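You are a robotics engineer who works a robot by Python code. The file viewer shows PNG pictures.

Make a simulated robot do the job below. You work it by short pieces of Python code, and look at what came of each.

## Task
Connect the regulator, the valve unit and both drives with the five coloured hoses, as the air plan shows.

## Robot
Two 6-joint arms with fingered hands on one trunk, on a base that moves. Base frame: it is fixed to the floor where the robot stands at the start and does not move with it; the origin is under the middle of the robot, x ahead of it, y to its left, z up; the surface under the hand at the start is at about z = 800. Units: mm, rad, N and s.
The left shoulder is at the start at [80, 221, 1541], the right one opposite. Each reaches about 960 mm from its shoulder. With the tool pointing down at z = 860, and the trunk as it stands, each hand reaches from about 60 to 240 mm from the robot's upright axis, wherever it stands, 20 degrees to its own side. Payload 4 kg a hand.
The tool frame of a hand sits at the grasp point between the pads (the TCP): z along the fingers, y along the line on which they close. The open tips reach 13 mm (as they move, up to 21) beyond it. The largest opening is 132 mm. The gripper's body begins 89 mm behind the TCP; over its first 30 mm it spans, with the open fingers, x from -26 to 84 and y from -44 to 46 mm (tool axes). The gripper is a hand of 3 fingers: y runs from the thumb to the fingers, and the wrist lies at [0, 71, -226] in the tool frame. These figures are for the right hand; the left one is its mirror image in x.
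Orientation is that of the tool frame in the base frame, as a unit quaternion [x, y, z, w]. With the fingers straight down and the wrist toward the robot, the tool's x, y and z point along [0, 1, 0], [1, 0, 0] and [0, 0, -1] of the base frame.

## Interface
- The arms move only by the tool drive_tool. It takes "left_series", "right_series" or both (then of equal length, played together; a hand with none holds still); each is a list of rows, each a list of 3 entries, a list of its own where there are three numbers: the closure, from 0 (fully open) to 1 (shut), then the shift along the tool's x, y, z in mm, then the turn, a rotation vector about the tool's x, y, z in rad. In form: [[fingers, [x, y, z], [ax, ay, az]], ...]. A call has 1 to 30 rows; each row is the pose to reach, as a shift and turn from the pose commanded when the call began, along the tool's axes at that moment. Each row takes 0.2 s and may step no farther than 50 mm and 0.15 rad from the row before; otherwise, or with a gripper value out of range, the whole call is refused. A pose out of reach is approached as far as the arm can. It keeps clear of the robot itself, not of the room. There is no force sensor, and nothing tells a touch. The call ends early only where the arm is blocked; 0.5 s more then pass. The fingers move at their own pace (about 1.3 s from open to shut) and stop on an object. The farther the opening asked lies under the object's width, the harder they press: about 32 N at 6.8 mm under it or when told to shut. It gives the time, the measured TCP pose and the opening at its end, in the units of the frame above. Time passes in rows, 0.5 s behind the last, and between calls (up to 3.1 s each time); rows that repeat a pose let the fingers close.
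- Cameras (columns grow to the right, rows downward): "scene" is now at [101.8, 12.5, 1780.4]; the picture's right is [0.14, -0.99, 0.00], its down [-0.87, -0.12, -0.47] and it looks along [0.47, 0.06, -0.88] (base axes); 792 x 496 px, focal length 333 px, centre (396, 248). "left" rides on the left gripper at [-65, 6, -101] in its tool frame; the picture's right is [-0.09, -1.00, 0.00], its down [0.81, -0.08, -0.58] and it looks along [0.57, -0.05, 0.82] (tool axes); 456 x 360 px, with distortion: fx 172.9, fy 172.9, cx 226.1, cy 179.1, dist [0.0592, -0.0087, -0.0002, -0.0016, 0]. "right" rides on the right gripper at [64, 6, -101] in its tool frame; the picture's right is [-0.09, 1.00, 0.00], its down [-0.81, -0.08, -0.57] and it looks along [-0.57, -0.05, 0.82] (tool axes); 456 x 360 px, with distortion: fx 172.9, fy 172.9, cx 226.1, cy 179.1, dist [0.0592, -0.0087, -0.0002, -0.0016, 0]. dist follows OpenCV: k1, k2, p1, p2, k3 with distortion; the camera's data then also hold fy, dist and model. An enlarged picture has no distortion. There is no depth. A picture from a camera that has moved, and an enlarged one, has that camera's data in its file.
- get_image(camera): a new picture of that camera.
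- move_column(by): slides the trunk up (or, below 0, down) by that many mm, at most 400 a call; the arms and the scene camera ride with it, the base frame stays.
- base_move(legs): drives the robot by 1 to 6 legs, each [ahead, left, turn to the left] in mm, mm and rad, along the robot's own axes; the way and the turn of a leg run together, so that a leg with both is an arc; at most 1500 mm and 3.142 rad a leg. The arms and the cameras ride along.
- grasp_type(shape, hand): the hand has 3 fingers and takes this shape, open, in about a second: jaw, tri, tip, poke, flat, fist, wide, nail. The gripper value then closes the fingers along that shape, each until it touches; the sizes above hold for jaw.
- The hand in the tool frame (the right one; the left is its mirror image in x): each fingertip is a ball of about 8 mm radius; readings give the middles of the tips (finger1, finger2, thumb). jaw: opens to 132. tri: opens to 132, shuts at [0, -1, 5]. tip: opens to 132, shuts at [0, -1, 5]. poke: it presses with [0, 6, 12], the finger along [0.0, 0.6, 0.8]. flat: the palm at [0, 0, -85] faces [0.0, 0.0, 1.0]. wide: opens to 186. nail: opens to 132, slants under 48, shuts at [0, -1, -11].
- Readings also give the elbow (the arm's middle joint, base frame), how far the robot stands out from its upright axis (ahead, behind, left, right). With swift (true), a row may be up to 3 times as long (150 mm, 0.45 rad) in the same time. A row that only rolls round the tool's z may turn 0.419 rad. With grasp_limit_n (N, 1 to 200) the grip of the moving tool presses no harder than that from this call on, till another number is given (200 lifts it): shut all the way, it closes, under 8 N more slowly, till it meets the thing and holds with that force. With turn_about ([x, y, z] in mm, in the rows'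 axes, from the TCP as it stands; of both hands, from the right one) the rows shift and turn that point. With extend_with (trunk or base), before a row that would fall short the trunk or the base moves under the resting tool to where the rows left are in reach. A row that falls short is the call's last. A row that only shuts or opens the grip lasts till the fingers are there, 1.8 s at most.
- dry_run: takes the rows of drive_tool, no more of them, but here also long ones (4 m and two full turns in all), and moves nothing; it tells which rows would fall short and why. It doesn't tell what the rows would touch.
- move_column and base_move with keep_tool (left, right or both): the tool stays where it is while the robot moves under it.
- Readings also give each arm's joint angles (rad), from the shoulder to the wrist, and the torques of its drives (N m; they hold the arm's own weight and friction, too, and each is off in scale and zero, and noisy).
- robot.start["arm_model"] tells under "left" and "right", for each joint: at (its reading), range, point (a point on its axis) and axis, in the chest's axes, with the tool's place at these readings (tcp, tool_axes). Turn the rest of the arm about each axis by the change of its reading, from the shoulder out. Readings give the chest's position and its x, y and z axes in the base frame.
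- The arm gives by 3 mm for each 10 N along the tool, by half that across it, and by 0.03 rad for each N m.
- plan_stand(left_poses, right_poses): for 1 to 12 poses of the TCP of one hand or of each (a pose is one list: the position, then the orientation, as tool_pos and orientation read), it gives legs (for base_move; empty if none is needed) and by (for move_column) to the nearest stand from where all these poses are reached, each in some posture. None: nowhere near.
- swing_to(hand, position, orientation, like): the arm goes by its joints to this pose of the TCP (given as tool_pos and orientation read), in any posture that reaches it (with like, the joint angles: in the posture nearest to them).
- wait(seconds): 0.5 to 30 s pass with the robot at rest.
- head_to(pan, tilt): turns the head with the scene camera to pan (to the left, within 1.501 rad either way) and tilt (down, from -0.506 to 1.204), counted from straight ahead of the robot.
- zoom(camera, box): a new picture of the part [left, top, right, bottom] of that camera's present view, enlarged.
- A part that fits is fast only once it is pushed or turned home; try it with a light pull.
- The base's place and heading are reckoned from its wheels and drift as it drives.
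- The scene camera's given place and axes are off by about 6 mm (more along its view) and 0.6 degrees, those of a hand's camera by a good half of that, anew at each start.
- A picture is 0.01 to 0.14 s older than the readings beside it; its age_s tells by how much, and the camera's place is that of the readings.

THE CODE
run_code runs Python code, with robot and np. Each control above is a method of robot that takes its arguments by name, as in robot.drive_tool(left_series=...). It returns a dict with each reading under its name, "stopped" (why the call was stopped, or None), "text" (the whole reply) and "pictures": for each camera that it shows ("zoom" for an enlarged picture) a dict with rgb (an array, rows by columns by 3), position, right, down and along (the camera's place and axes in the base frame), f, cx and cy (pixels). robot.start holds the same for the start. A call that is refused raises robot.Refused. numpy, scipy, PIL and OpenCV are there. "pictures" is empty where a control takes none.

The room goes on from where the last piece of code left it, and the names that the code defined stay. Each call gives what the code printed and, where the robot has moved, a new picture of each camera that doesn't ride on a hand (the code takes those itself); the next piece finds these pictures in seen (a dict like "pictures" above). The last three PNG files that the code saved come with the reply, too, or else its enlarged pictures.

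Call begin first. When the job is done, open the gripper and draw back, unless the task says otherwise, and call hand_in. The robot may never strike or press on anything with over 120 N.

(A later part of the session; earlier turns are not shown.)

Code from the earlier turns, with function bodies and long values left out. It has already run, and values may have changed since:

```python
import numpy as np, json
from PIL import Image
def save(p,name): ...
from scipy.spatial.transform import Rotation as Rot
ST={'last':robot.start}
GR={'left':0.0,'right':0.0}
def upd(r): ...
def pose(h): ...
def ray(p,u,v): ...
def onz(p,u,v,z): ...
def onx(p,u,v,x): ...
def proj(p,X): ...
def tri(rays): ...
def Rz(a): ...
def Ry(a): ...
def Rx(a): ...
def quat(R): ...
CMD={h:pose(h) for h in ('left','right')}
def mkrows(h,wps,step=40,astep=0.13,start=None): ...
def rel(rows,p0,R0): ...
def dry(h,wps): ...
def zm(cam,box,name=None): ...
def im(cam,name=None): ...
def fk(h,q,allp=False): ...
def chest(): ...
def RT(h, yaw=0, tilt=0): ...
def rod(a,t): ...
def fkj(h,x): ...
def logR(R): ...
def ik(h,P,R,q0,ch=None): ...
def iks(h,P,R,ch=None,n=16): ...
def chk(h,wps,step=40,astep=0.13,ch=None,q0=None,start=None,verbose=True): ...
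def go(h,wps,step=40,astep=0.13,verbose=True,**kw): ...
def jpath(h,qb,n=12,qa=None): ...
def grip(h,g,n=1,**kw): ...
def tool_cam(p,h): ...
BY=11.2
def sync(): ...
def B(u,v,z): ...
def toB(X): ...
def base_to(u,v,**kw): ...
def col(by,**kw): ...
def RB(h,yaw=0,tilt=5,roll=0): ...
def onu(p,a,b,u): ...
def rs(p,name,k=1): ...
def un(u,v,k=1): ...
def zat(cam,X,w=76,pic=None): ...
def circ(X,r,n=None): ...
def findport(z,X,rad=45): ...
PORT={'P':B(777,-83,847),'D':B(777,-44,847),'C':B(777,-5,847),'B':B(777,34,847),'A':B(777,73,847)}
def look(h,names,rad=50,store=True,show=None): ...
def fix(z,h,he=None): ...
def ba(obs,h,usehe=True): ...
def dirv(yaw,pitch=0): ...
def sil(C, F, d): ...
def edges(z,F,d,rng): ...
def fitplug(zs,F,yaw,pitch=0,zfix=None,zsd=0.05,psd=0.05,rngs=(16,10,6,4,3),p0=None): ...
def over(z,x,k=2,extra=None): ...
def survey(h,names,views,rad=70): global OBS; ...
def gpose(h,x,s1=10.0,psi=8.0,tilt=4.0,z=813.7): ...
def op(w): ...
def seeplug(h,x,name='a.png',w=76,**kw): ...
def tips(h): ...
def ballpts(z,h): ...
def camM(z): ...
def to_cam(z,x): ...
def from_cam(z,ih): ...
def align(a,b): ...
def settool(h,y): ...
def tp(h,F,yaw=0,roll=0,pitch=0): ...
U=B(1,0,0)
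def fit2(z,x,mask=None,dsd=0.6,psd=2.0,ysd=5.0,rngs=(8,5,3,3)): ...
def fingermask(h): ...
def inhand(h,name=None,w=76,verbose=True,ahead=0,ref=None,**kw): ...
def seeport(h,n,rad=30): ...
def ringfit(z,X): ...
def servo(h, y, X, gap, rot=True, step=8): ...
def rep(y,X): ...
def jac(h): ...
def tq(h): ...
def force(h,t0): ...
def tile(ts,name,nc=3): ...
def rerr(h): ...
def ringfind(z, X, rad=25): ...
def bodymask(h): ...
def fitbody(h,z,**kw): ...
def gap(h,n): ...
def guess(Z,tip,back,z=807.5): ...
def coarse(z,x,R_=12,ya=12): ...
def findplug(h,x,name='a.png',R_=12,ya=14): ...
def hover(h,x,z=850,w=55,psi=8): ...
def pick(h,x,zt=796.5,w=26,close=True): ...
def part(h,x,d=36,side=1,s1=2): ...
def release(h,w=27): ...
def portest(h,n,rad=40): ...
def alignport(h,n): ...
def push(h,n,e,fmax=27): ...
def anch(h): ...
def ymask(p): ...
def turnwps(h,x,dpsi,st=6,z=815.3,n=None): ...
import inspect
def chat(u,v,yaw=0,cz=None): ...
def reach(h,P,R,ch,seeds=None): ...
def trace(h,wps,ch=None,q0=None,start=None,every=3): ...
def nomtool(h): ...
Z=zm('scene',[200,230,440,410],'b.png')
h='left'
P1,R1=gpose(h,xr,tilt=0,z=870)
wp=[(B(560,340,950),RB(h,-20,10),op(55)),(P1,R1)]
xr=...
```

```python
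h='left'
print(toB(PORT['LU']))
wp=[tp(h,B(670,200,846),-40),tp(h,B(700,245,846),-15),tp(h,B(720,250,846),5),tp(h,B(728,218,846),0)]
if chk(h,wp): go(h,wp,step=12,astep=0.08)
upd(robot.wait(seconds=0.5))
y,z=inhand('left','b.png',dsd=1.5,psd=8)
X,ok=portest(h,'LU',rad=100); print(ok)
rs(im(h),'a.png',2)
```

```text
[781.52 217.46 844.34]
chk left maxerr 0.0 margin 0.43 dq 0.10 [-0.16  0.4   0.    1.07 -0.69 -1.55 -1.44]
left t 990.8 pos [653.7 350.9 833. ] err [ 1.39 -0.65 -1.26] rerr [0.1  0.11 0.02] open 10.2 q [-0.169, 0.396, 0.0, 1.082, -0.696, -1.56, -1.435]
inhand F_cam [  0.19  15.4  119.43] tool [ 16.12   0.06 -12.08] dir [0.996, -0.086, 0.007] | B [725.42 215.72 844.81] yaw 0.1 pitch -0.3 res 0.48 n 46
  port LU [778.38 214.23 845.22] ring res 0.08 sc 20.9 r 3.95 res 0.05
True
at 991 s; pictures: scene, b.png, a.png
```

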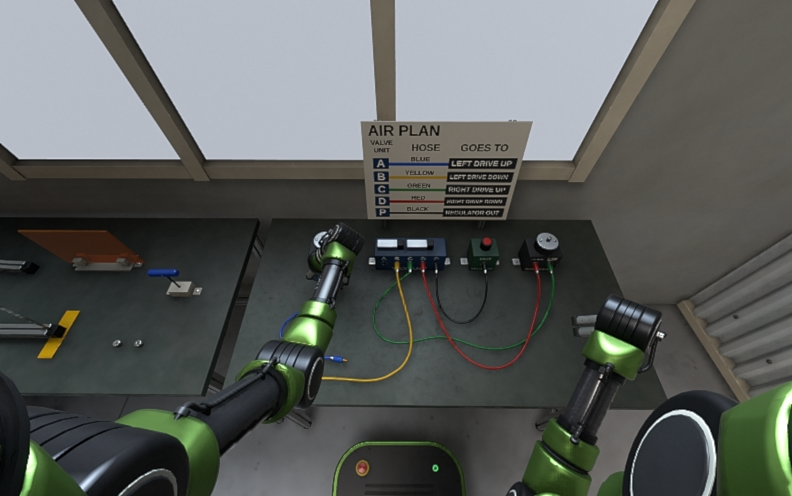

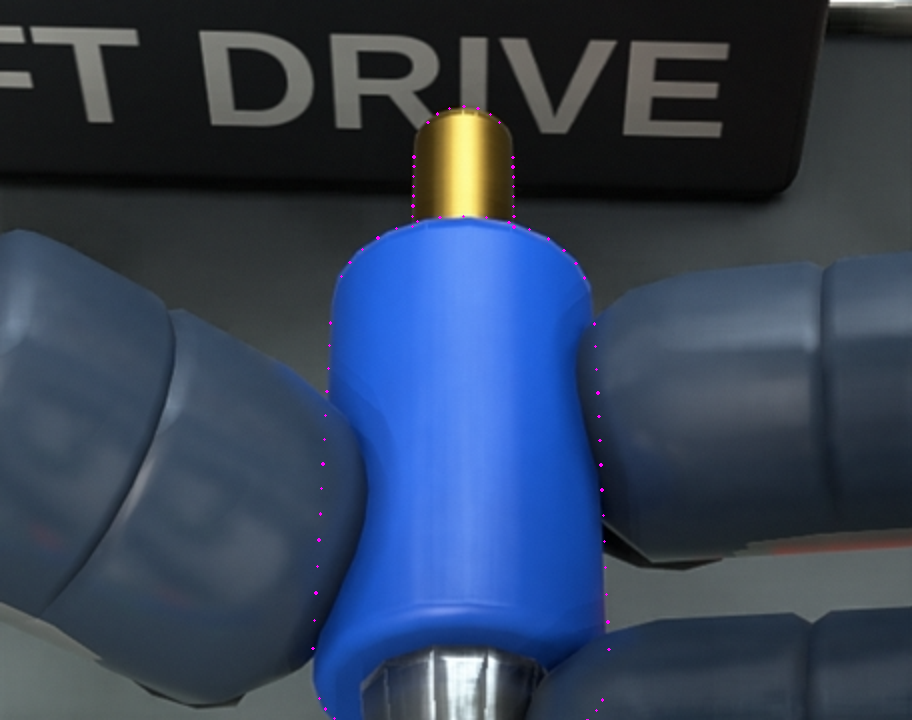

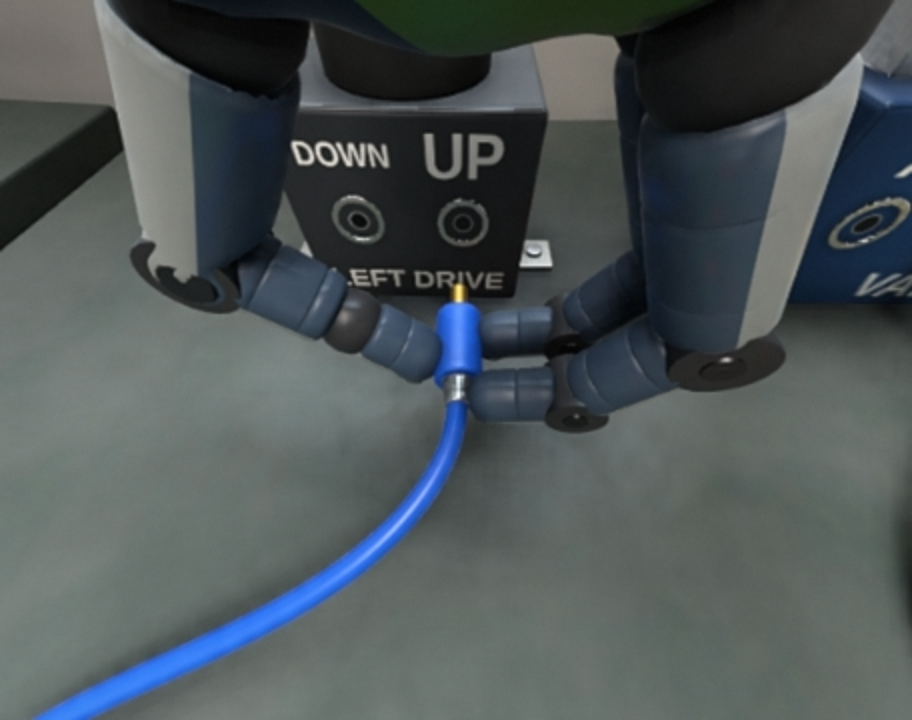

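```python
h='left'; PORT['LU']=X
e=alignport(h,'LU')
y,z=inhand('left',dsd=0.3,psd=8,ref=anch(h))
print(np.degrees(Rot.from_matrix(RB(h,0,0).T@pose(h)[1]).as_rotvec()))
```

```text
inhand F_cam [  0.23  15.83 121.56] tool [ 17.68  -0.14 -10.58] dir [0.996, -0.085, 0.0] | B [726.99 215.78 843.32] yaw 0.0 pitch 0.1 res 0.59 n 42
  port LU [778.7  214.24 845.  ] ring res 0.08 sc 22.9 r 3.91 res 0.06
   tip-port (u,v,z) [-37.71   1.54  -1.66]
  port LU [779.13 213.86 844.91] ring res 0.07 sc 27.1 r 3.89 res 0.05
   tip-port (u,v,z) [-17.29   0.6    0.13]
  port LU [780.4  214.01 844.19] ring res 0.09 sc 26.6 r 3.89 res 0.05
   tip-port (u,v,z) [-11.13  -0.01   0.57]
inhand F_cam [  0.23  15.83 121.57] tool [ 20.7   -2.25 -10.46] dir [0.997, -0.083, 0.002] | B [755.24 214.04 844.92] yaw -0.1 pitch -0.5 res 0.65 n 48
[-0.19 -0.36  4.89]
at 994 s; pictures: scene, a.png
```

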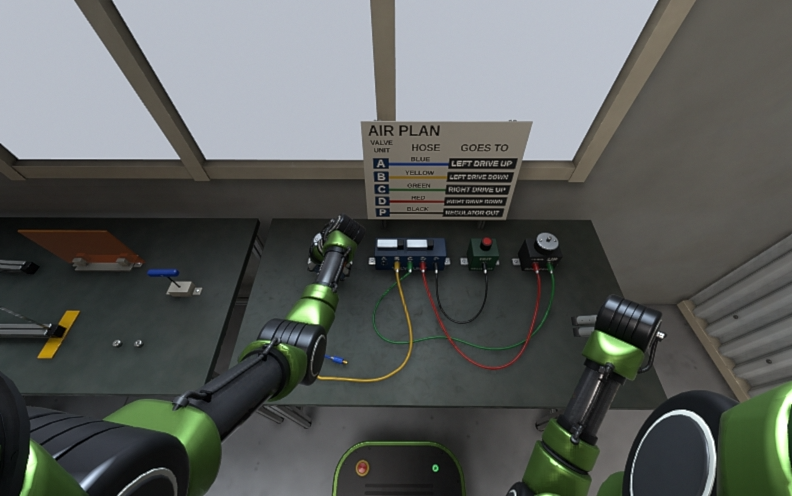

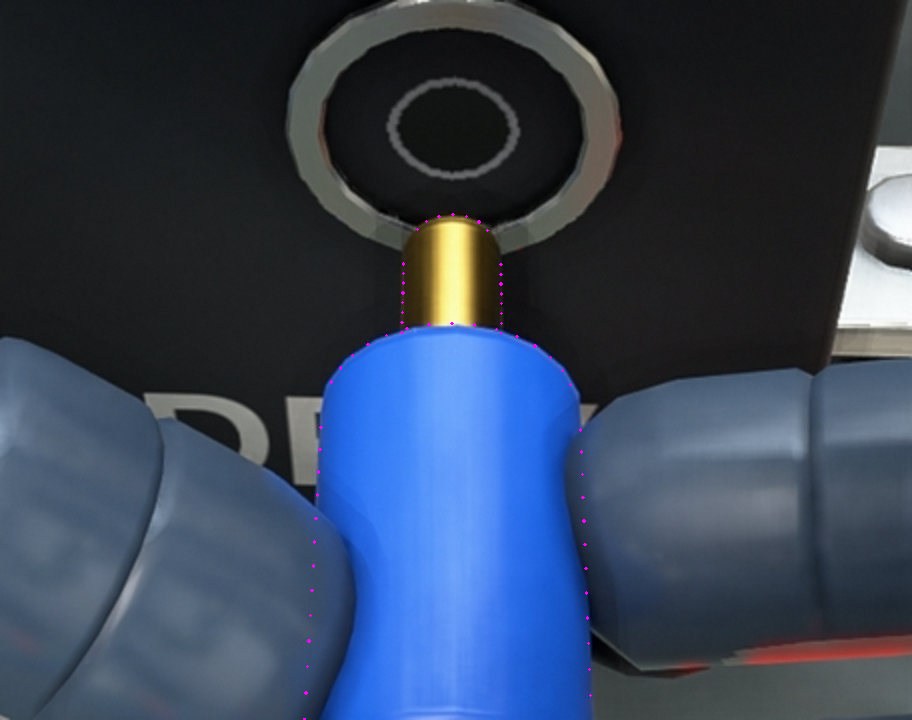

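```python
ok=push('left','LU',e); print(ok)
```

```text
s -1 F [0.58 0.77 0.04] gap 14.0
  s 0.5 F [0.2  0.3  0.94] gap 12.1
  s 2 F [0.98 1.29 0.89] gap 11.1
  s 4 F [2.89 0.18 2.39] gap 10.0
  s 6 F [5.16 0.35 4.43] gap 8.4
  s 10 F [ 5.08 -0.48  2.08] gap 5.8 [  0.19  15.85 121.52]
  s 14 F [11.53 -0.43  5.45] gap 4.1 [  0.2   15.57 121.56]
  s 17 F [10.05  0.42  4.96] gap 0.3 [ -0.21  15.71 121.4 ]
  home F [11.65  0.03  5.52] neutral s 12.7
  pull F [-9.75 -0.46 -1.35] gap -0.9
True
at 1010 s; pictures: scene, b.png
```

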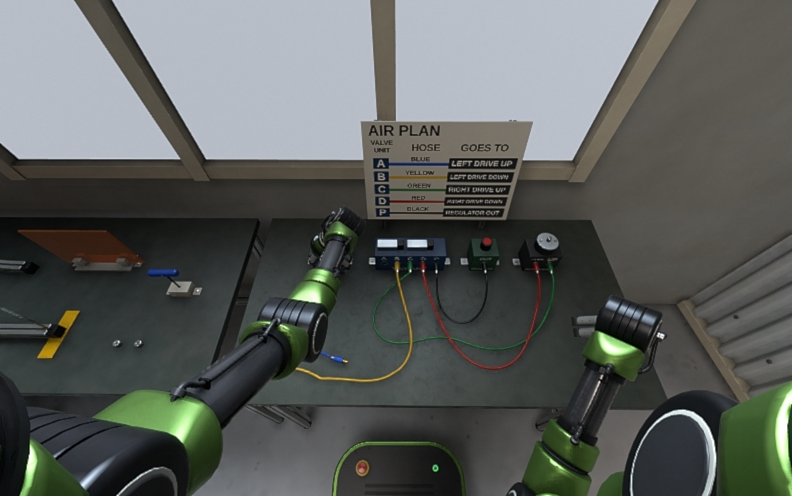

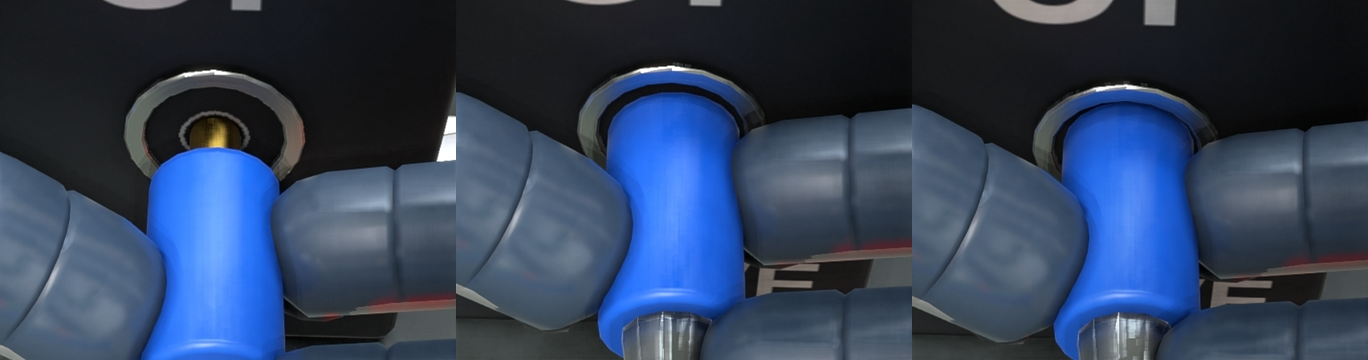

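```python
h='left'
release(h)
rs(im(h),'a.png',2)
wp=[(B(660,230,950),RB(h,0,5)),(B(560,400,1010),RB(h,0,20)),(B(496,480,1020),RB(h,0,20))]
if chk(h,wp): go(h,wp,verbose=False)
Z=zm('scene',[200,230,440,410],'b.png')
```

```text
chk left maxerr 0.0 margin 0.15 dq 0.15 [ 0.66 -0.17  0.    2.29 -0.37 -1.44 -2.17]
at 1017 s; pictures: scene, a.png, b.png
```

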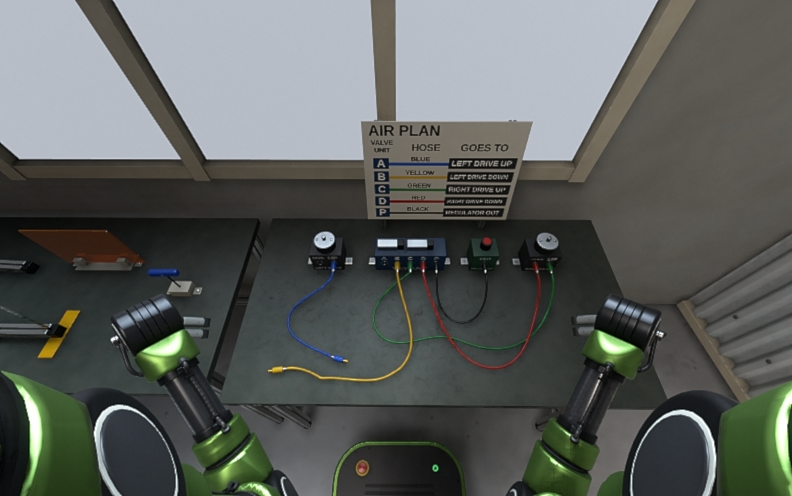

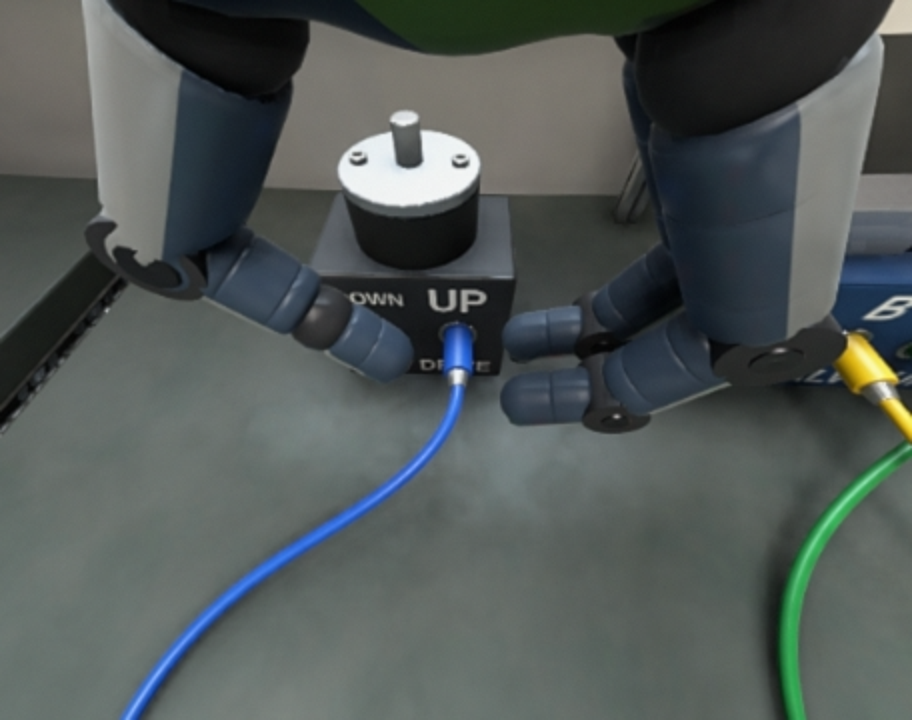

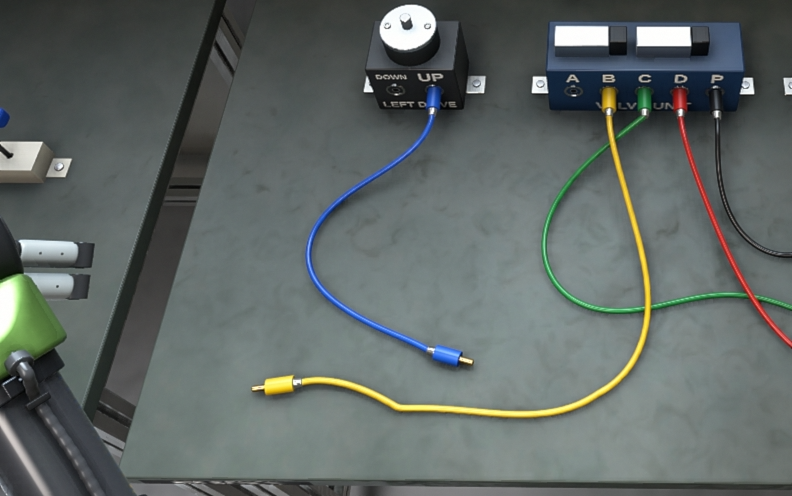

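```python
xb=guess(Z,(473,363),(427,348))
h='right'
for cz in (1460,1500):
  for bu in (60,110):
    out=[]
    for bv in (-120,-90,-60,-30,0,20):
        ms=[]
        for zz in (797,850):
            P,R=gpose(h,xb,tilt=0,z=zz); q,e,m=reach(h,P,R,chat(bu,bv,0,cz),seeds=[[-0.8,0.4,0,1.1,0.65,-1.7,1.2]]); ms.append(m if q is not None else -1)
        out.append('%.2f'%min(ms))
    print(cz,bu,out)
```

```text
guess [491.41 165.27 807.5 ] yaw -108.2 len 48.5
1460 60 ['-1.00', '-1.00', '-1.00', '-1.00', '-1.00', '-1.00']
1460 110 ['-1.00', '-1.00', '-1.00', '-1.00', '0.16', '0.12']
1500 60 ['-1.00', '-1.00', '-1.00', '-1.00', '-1.00', '-1.00']
1500 110 ['-1.00', '-1.00', '-1.00', '-1.00', '-1.00', '0.24']
at 1017 s; pictures: none, as the robot has not moved
```

```python
h='right'; v=19
P1,R1=gpose(h,xb,tilt=0,z=850)
wp=[(B(540,v-300,960),RB(h,0,25,15),op(55)),(B(580,v-100,920),RB(h,-45,20,35)),(B(530,v+70,890),RB(h,-90,0,32)),(B(505,165,865),RB(h,-110,0,15)),(P1,R1)]
if chk(h,wp):
    go(h,wp)
    if ST['ok']:
        upd(robot.wait(seconds=0.5)); xb,z=findplug(h,xb); rs(im(h),'b.png',2)
```

```text
chk right maxerr 0.0 margin 0.08 dq 0.21 [-0.79  0.46  0.    1.04  0.58 -1.89  1.03]
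right t 1022.3 pos [450.5 274.4 849.9] err [-1.04 -2.94 -0.1 ] rerr [ 0.   -0.   -0.43] open 55.1 q [-0.787, 0.426, 0.0, 1.086, 0.588, -1.899, 1.038]
plug [484.92 167.87 807.51] yaw -106.1 pitch -0.0 res 0.50 shift [-0.06 -0.58  0.01]
  total shift [-6.49  2.61  0.01] 2.1
at 1023 s; pictures: scene, a.png, b.png
```

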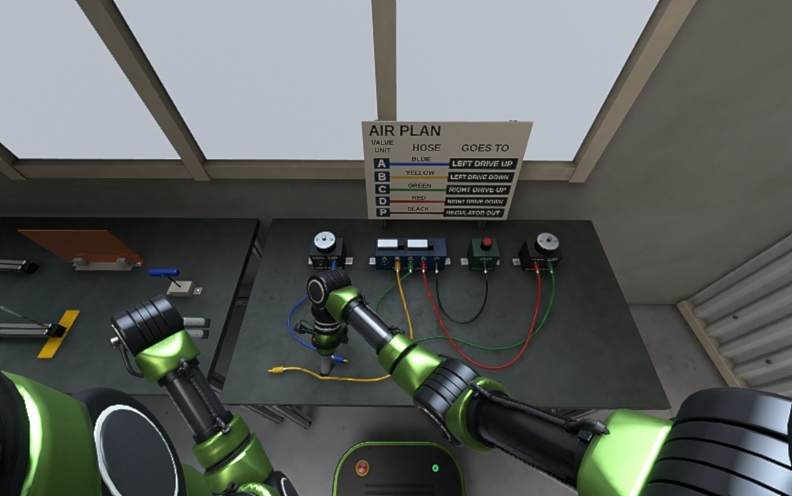

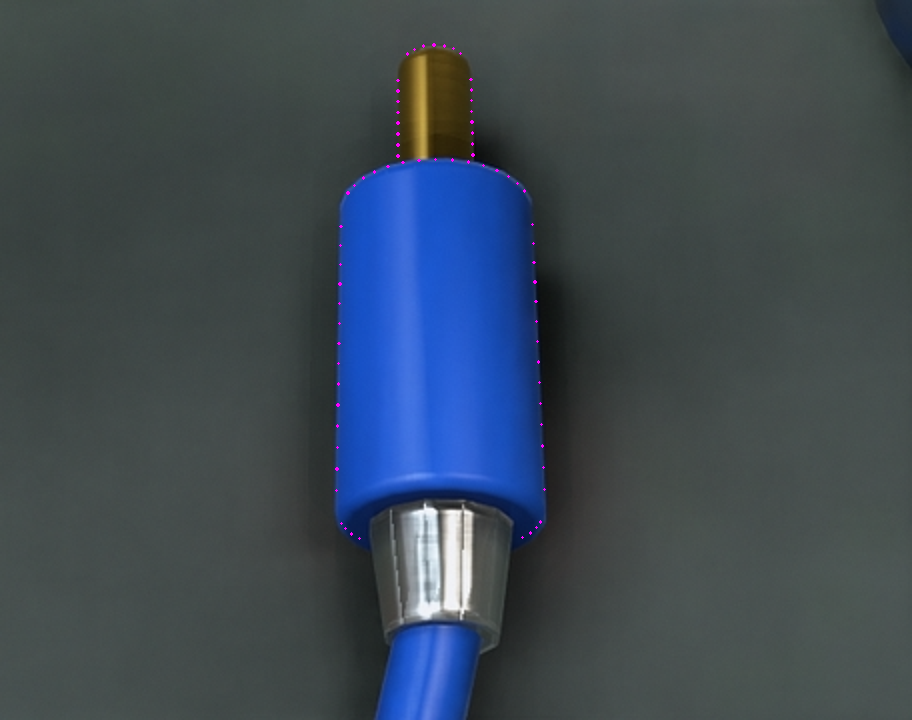

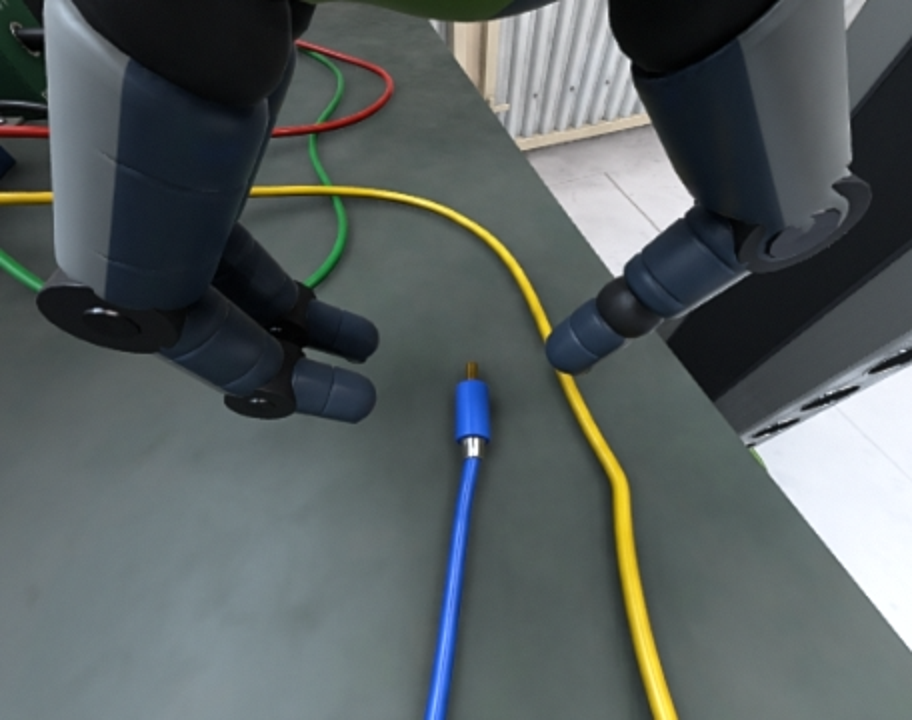

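```python
pick('right',xb)
y,z=inhand('right','b.png',dsd=1.5,psd=8)
```

```text
dz 22 offset [ 1.33  0.11 21.79] yaw diff -1.5 res 0.56
 dz 8 offset [-1.07  0.01  7.13] yaw diff -1.6 res 0.51
 touch [ 1.62  1.4  -6.93] 798.2
inhand F_cam [ -1.72  19.66 124.47] tool [-20.37  -5.78 -10.31] dir [-0.993, -0.112, 0.027] | B [482.97 164.82 838.4 ] yaw -104.6 pitch -1.9 res 0.54 n 48
inhand F_cam [ -1.31  19.84 123.88] tool [-20.27  -5.29 -10.94] dir [-0.994, -0.107, 0.014] | B [483.27 164.89 838.93] yaw -104.2 pitch -1.1 res 0.70 n 47
 opening 9.4 [[12.3, 11.1, -11.7], [-12.4, 11.9, -11.4], [0.6, -13.4, -13.7]]
inhand F_cam [ -1.29  19.69 122.8 ] tool [-19.52  -5.21 -11.74] dir [-0.994, -0.106, 0.025] | B [483.45 165.61 839.74] yaw -104.2 pitch -1.7 res 0.54 n 47
at 1035 s; pictures: scene, a.png, b.png
```

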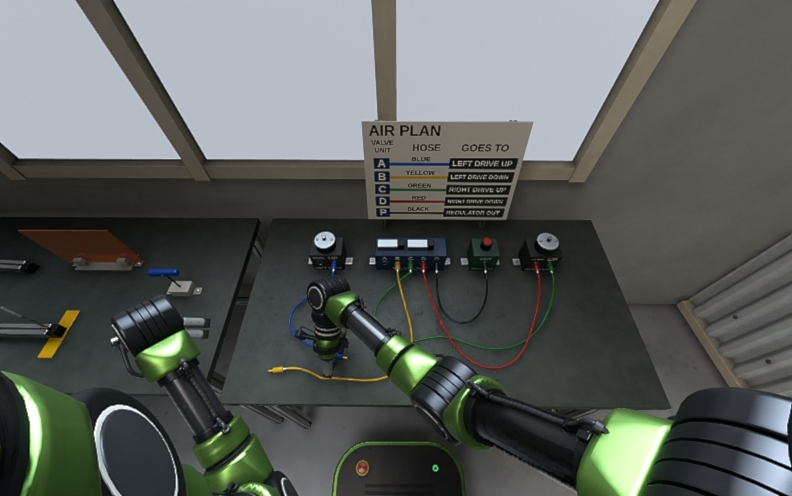

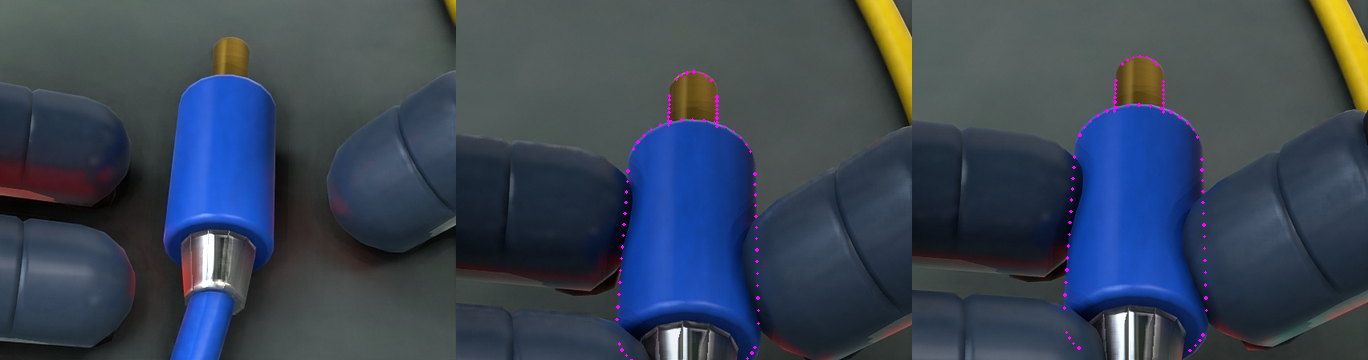

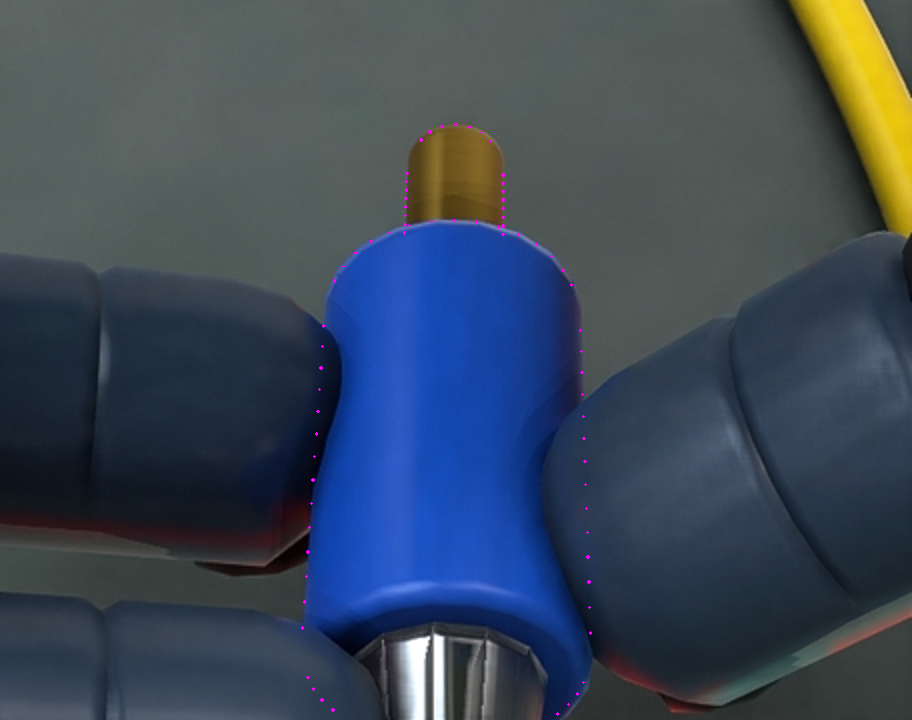

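```python
h='right'
Pk,Rk=tp(h,B(505,135,856),-88,32)
wp=[tp(h,B(492,160,850),-102,15),(Pk,Rk)]
q=np.array(ST['last'][h+'_joint angles'])
for bv in range(19,281,40):
    q,e,m=ik(h,Pk,Rk,q,chat(109,bv)); print(bv,'%.1f %.2f'%(e,m),q)
if chk(h,wp):
    go(h,wp,step=15,astep=0.08)
```

```text
19 0.0 0.25 [-0.95  0.21  0.    1.4   0.06 -1.76  0.83]
59 0.0 0.22 [-0.89  0.12  0.    1.51  0.05 -1.79  0.78]
99 0.0 0.20 [-0.83  0.04  0.    1.61  0.04 -1.8   0.71]
139 0.0 0.19 [-0.75 -0.04  0.    1.7   0.03 -1.82  0.64]
179 0.0 0.19 [-0.67 -0.1   0.    1.77  0.02 -1.82  0.55]
219 0.0 0.19 [-0.57 -0.17  0.    1.83 -0.   -1.82  0.45]
259 0.0 0.19 [-0.45 -0.22  0.    1.87 -0.02 -1.81  0.33]
chk right maxerr 0.0 margin 0.17 dq 0.10 [-0.95  0.2   0.    1.41  0.06 -1.76  0.83]
right t 1037.0 pos [472.6 248.7 849. ] err [-0.23 -3.79  0.87] rerr [ 0.14  0.02 -0.07] open 9.5 q [-0.955, 0.182, 0.0, 1.438, 0.059, -1.765, 0.834]
at 1037 s; pictures: scene
```

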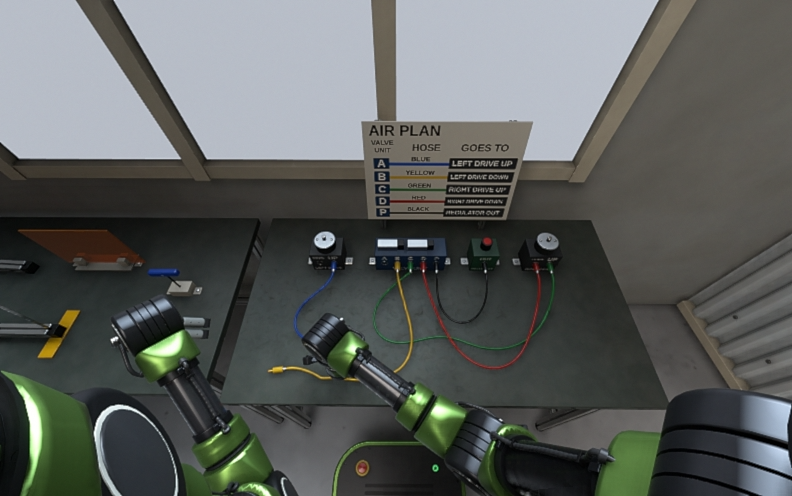

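```python
h='right'
base_to(112,290,keep_tool='right')
print(toB(pose(h)[0]))
wp=[tp(h,B(505,75,856),-65,26),tp(h,B(560,50,856),-45,15),tp(h,B(640,50,856),-20,0),tp(h,B(700,62,850),0,-14)]
chk(h,wp+[tp(h,B(785,60,846),0,-14)])
Z=zm('scene',[300,230,540,410],'b.png')
```

```text
base None [54.4, 301.1, 0.181] [111.85 284.8    0.  ] 1043.1 head pan, tilt: [0.0, 0.951]
[511.92 146.05 847.9 ]
chk right maxerr 0.0 margin 0.07 dq 0.38 [-0.22  0.77  0.    0.35 -0.95 -1.4  -1.16]
at 1043 s; pictures: scene, b.png
```

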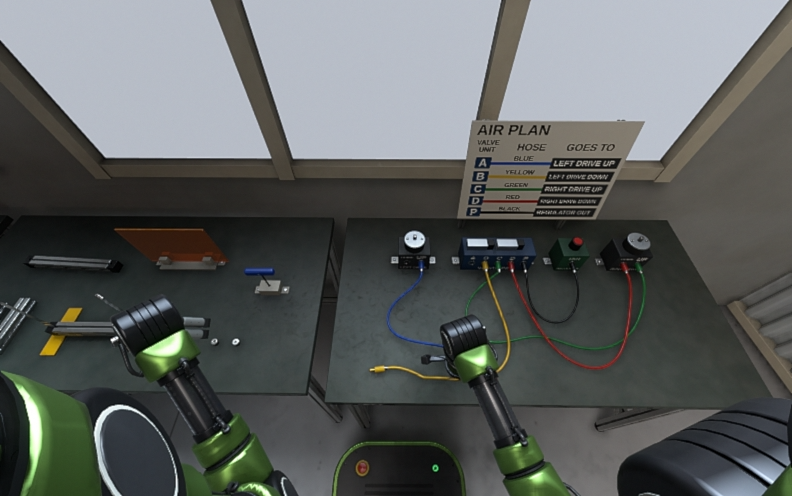

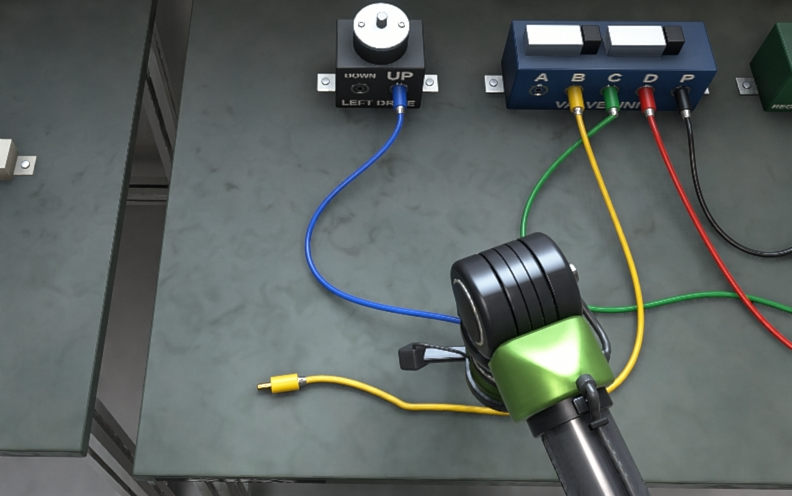

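```python
h='right'
go(h,wp,step=15,astep=0.08)
col(-20,keep_tool='right')
upd(robot.wait(seconds=0.5))
y,z=inhand(h,dsd=0.3,psd=8,ref=anch(h))
rs(im(h),'a.png',2)
Z=zm('scene',[300,230,540,410],'b.png')
print({k:toB(v) for k,v in PORT.items()})
```

```text
right t 1048.4 pos [654.8 192.2 837. ] err [ 0.4  -0.89 -1.35] rerr [-0.19 -0.25 -0.24] open 9.5 q [-0.262, 0.332, 0.0, 1.126, -0.932, -1.627, -1.4]
col None [55.2, 301.2, 1440.4] 1049.3
inhand F_cam [ -1.18  19.68 123.84] tool [-18.26  -5.16 -12.36] dir [-0.995, -0.095, 0.024] | B [698.1   61.06 850.18] yaw 0.2 pitch -0.5 res 0.70 n 47
{'P': array([778.21, -83.92, 846.07]), 'D': array([778.32, -50.81, 846.82]), 'C': array([777.65, -12.7 , 847.12]), 'B': array([776.64,  19.91, 847.12]), 'A': array([778.41,  66.29, 845.53]), 'RU': array([ 779.3 , -436.3 ,  846.16]), 'RD': array([ 776.66, -394.8 ,  845.94]), 'REG': array([ 777.49, -230.64,  844.95]), 'LD': array([777.53, 264.34, 846.36]), 'LU': array([780.4 , 214.01, 844.19])}
at 1050 s; pictures: scene, a.png, b.png
```

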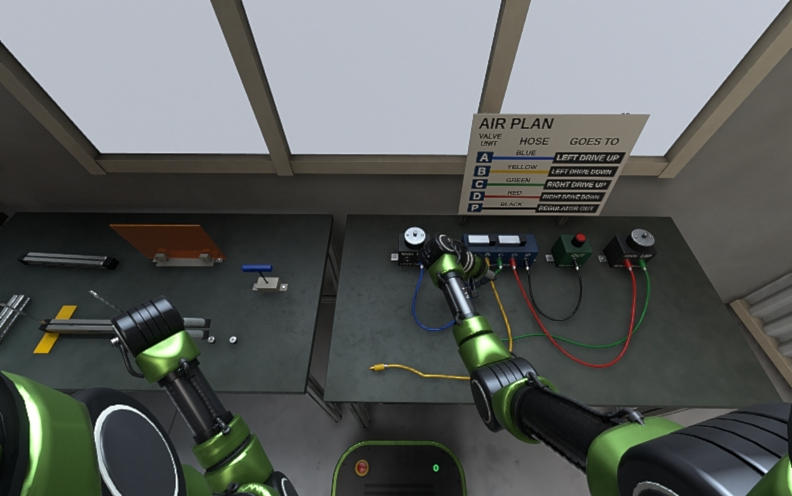

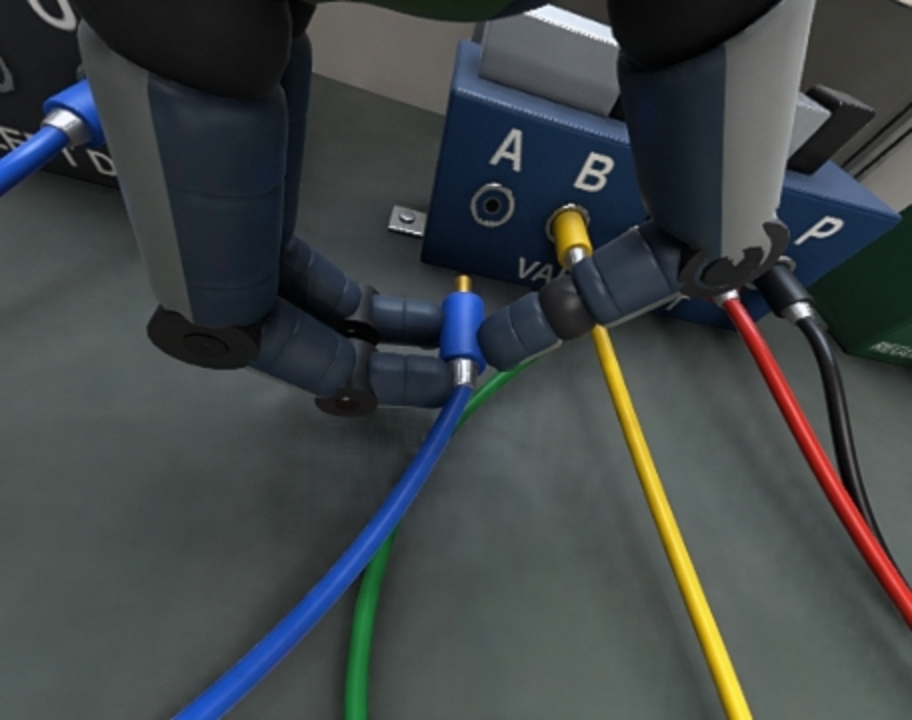

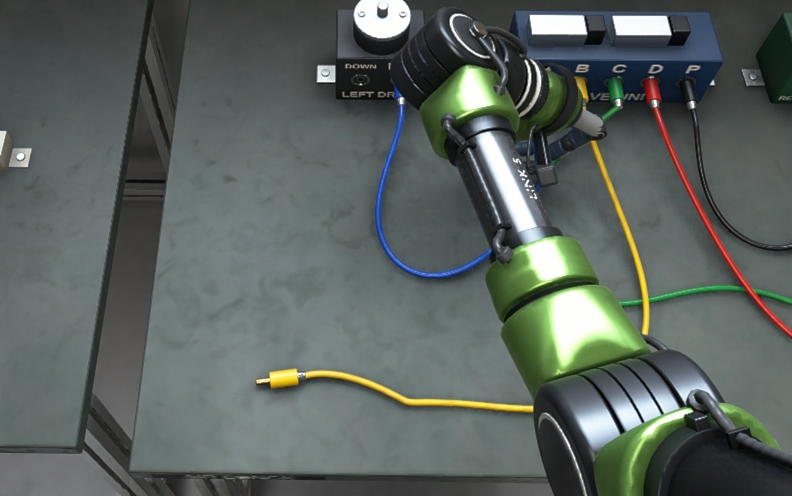

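```python
h='right'; settool(h,y)
PORT['A']=B(778,60,846)
go(h,[tp(h,B(725,60,848),0,-14)],step=10,verbose=False); upd(robot.wait(seconds=0.5))
X,ok=portest(h,'A',rad=100); print(ok)
if ok:
    PORT['A']=X; e=alignport(h,'A')
    y,z=inhand(h,dsd=0.3,psd=8,ref=anch(h))
    rs(im(h),'b.png',2)
```

```text
port A [775.36  46.21 846.71] ring res 0.08 sc 25.2 r 3.92 res 0.07
True
inhand F_cam [ -1.17  19.69 123.7 ] tool [-19.39  -5.18 -11.41] dir [-0.995, -0.098, 0.021] | B [725.9   60.07 847.62] yaw 0.2 pitch 0.2 res 0.57 n 44
  port A [774.75  46.33 847.08] ring res 0.07 sc 22.4 r 3.92 res 0.04
   tip-port (u,v,z) [-34.85  13.78   0.58]
  port A [775.   45.7 847.1] ring res 0.08 sc 23.3 r 3.91 res 0.05
   tip-port (u,v,z) [-18.48   0.54  -0.43]
  port A [774.63  47.17 847.02] ring res 0.08 sc 25.2 r 3.89 res 0.05
   tip-port (u,v,z) [-9.73  0.45 -0.53]
inhand F_cam [ -1.24  19.68 123.66] tool [-18.79  -3.4  -10.98] dir [-0.995, -0.093, 0.019] | B [750.82  47.56 846.54] yaw 0.5 pitch 0.1 res 0.66 n 44
at 1054 s; pictures: scene, a.png, b.png
```

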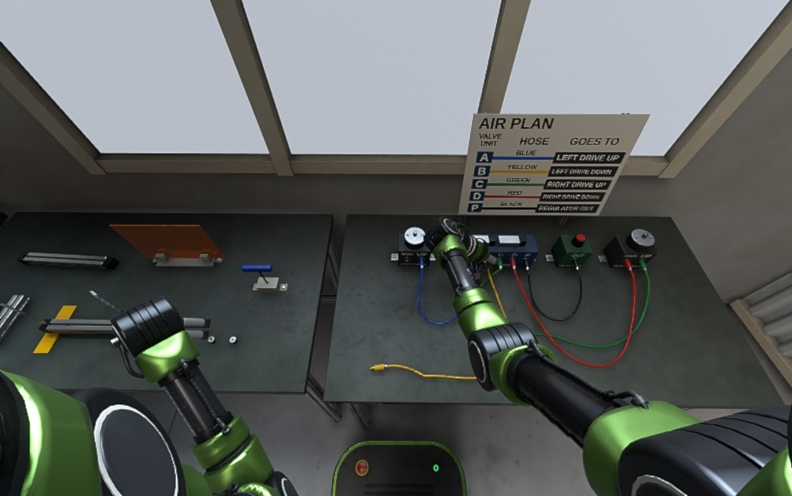

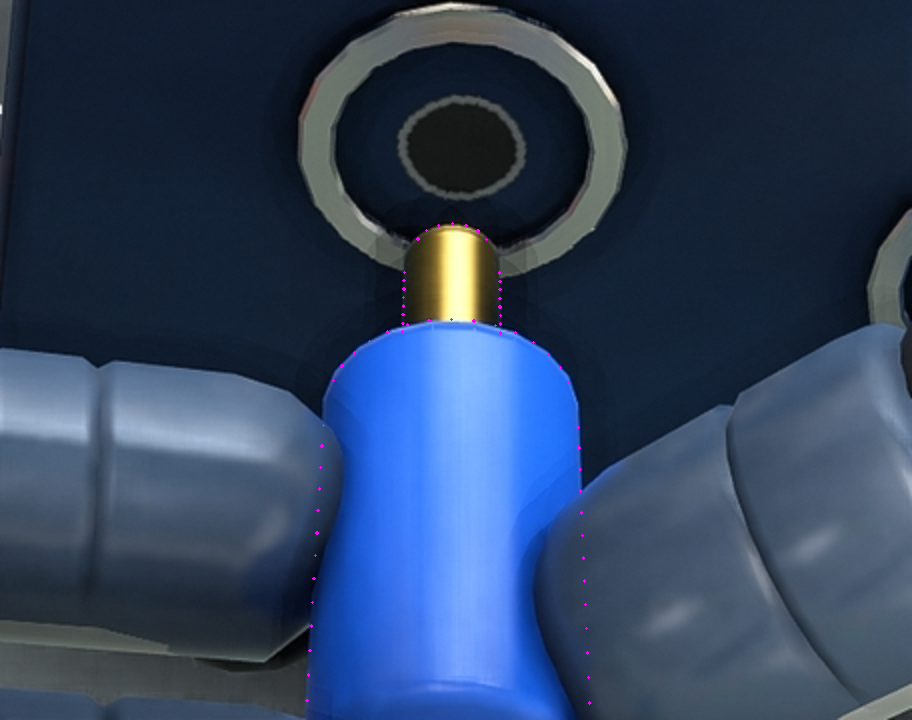

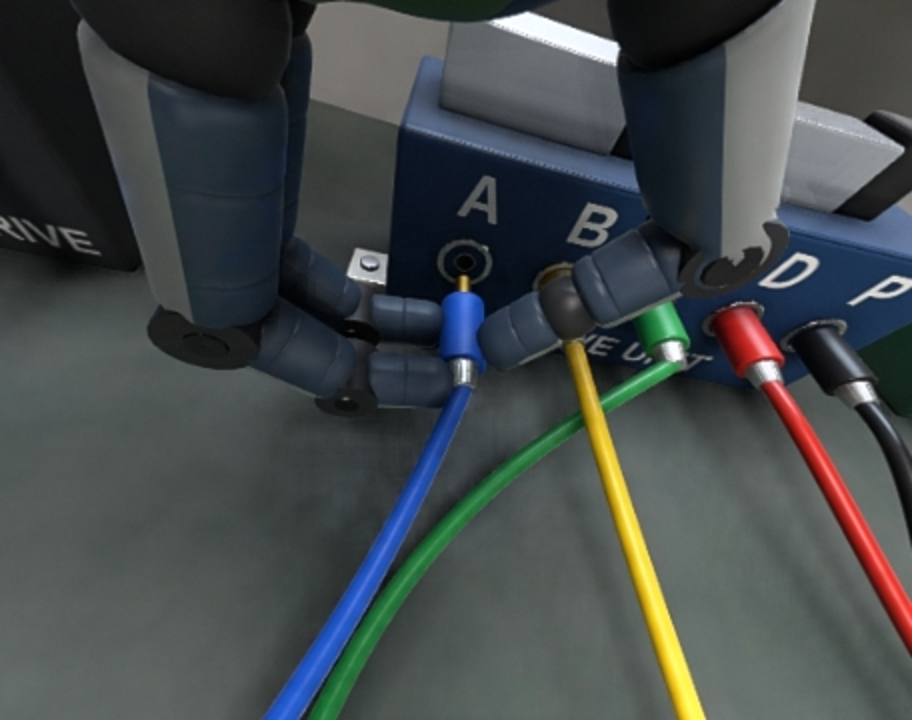

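```python
h='right'
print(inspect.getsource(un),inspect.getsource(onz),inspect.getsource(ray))
p=fix(im(h),h)
def unrot(x,y,k=2,W=456,H=360): return (W-1-(x+0.5)/k+0.5,H-1-(y+0.5)/k+0.5)
for pt in [(403,125),(615,180),(790,224),(905,252)]:
    print(toB(onz(p,*unrot(*pt),888)))
S=zm('scene',[380,215,680,300],'a.png')
```

```text
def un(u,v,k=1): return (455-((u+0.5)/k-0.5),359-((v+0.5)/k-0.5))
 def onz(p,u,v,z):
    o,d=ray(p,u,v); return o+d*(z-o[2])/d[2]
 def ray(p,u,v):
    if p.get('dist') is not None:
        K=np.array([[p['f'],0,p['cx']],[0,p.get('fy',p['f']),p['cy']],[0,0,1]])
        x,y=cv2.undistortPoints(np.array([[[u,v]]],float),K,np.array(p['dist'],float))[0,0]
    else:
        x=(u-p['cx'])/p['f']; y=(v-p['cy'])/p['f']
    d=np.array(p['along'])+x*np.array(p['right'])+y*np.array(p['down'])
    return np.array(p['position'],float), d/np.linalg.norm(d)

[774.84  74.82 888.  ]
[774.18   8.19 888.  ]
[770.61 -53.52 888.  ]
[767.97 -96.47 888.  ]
at 1054 s; pictures: a.png
```

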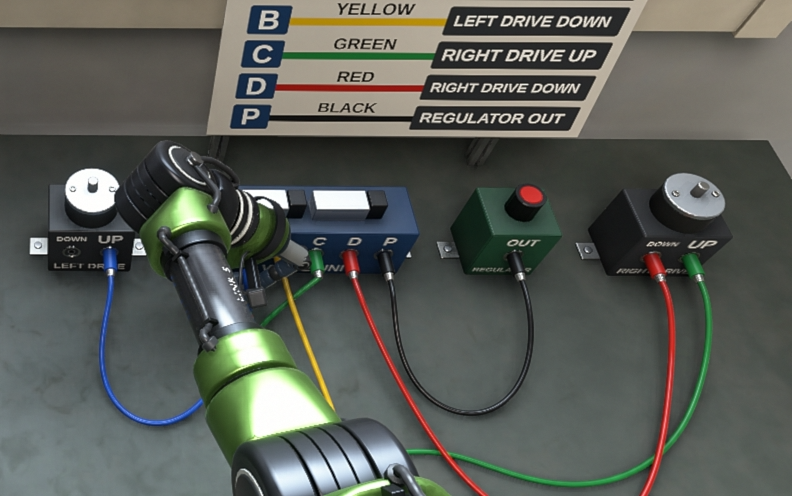

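```python
pts=[toB(onz(S,*pt,800)) for pt in [(49,270),(128,271),(466,274),(535,274),(604,276),(700,276)]]
pts=np.array(pts); print(pts); print('yaw',-np.degrees(np.polyfit(pts[:,1],pts[:,0],1)[0]))
sc=im('scene'); g=sc['rgb'].astype(float).sum(2)
E=[]
for cx in list(range(335,440,10))+list(range(560,570,5)):
    colm=g[392:412,cx-1:cx+2].mean(1); d=np.diff(colm); i=np.argmax(np.abs(d)); E.append((cx,392+i+0.5,d[i]))
print(E)
z=fix(zm(h,[0,180,230,330]),h); Image.fromarray(np.rot90(z['rgb'],2)).resize((912,720),Image.BICUBIC).save('a.png'); print(z['rgb'].shape)
```

```text
[[ 782.74  268.65  800.  ]
 [ 780.23  174.24  800.  ]
 [ 771.32 -228.69  800.  ]
 [ 770.36 -311.03  800.  ]
 [ 766.61 -392.3   800.  ]
 [ 765.28 -506.7   800.  ]]
yaw -1.2983280011057319
[(335, np.float64(400.5), np.float64(-92.66666666666667)), (345, np.float64(400.5), np.float64(-98.33333333333334)), (355, np.float64(401.5), np.float64(-99.33333333333333)), (365, np.float64(401.5), np.float64(-104.00000000000001)), (375, np.float64(401.5), np.float64(-104.0)), (385, np.float64(401.5), np.float64(-112.99999999999999)), (395, np.float64(401.5), np.float64(-120.33333333333333)), (405, np.float64(401.5), np.float64(-104.66666666666666)), (415, np.float64(401.5), np.float64(-90.0)), (425, np.float64(402.5), np.float64(-72.00000000000001)), (435, np.float64(402.5), np.float64(-86.00000000000001)), (560, np.float64(392.5), np.float64(-15.0)), (565, np.float64(397.5), np.float64(-16.333333333333343))]
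(360, 456, 3)
at 1054 s; pictures: a.png
```

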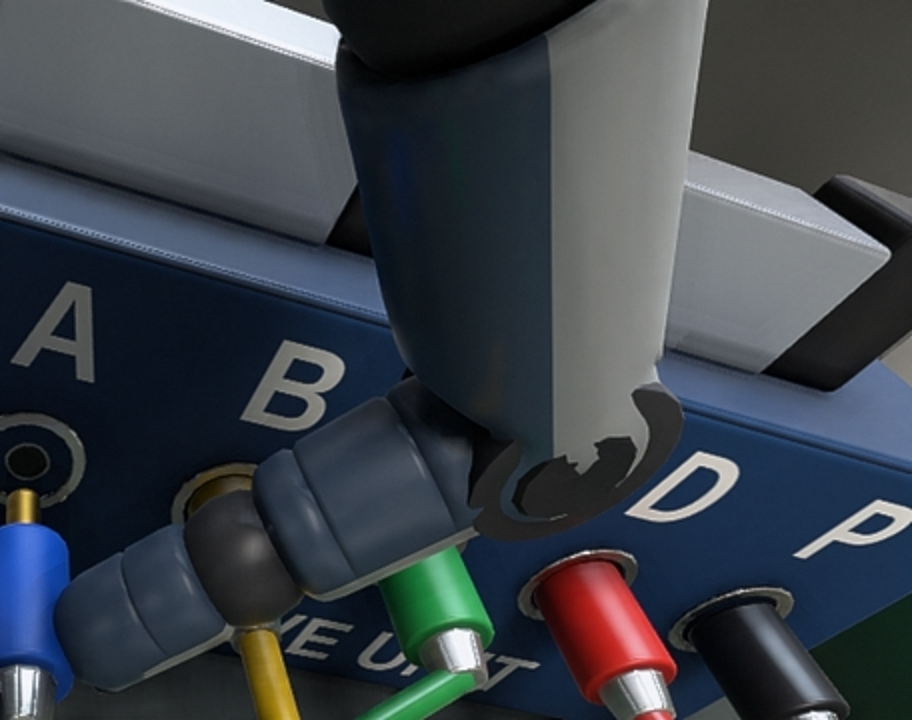

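```python
h='right'
U0=U.copy(); U=dirv(BY-1.2)
go(h,[(CMD[h][0]-6*U,None)],step=4,verbose=False); upd(robot.wait(seconds=0.5))
e=alignport(h,'A')
if e is not None and abs(e[1])<0.9 and abs(e[2])<0.9:
    ok=push(h,'A',e); print(ok)
```

```text
inhand F_cam [ -1.19  19.68 123.73] tool [-19.96  -6.21 -11.71] dir [-0.995, -0.1, 0.026] | B [745.97  46.38 848.42] yaw -0.0 pitch -0.2 res 0.57 n 45
  port A [775.4   45.25 847.77] ring res 0.07 sc 26.2 r 3.90 res 0.05
   tip-port (u,v,z) [-15.44   1.13   0.61]
  port A [774.78  45.56 845.88] ring res 0.07 sc 24.6 r 3.85 res 0.05
   tip-port (u,v,z) [-17.8    0.12   0.08]
  port A [774.57  46.33 847.19] ring res 0.07 sc 26.7 r 3.96 res 0.05
   tip-port (u,v,z) [-11.23  -0.38  -0.1 ]
  s -1 F [-0.15 -0.08  0.24] gap 15.5
  s 0.5 F [-0.04  0.13  0.36] gap 14.2
  s 2 F [-0.65  0.62  0.06] gap 12.1
  s 4 F [1.8  0.3  0.51] gap 10.4
  s 6 F [ 4.13 -0.11  0.53] gap 9.0
  s 10 F [4.11 0.27 1.04] gap 5.6 [ -1.14  19.54 123.59]
  s 14 F [ 9.61 -0.5   0.12] gap 4.5 [ -0.9   19.61 123.61]
  s 17 F [15.8  -1.24 -1.54] gap 3.6 [ -0.78  19.55 123.58]
  s 19 F [11.36  0.56  0.62] gap -1.4 [ -1.72  19.76 123.75]
  home F [14.95  0.6  -1.34] neutral s 13.0
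  pull F [-9.32  0.63  1.23] gap -1.1
True
at 1074 s; pictures: scene, a.png, b.png
```

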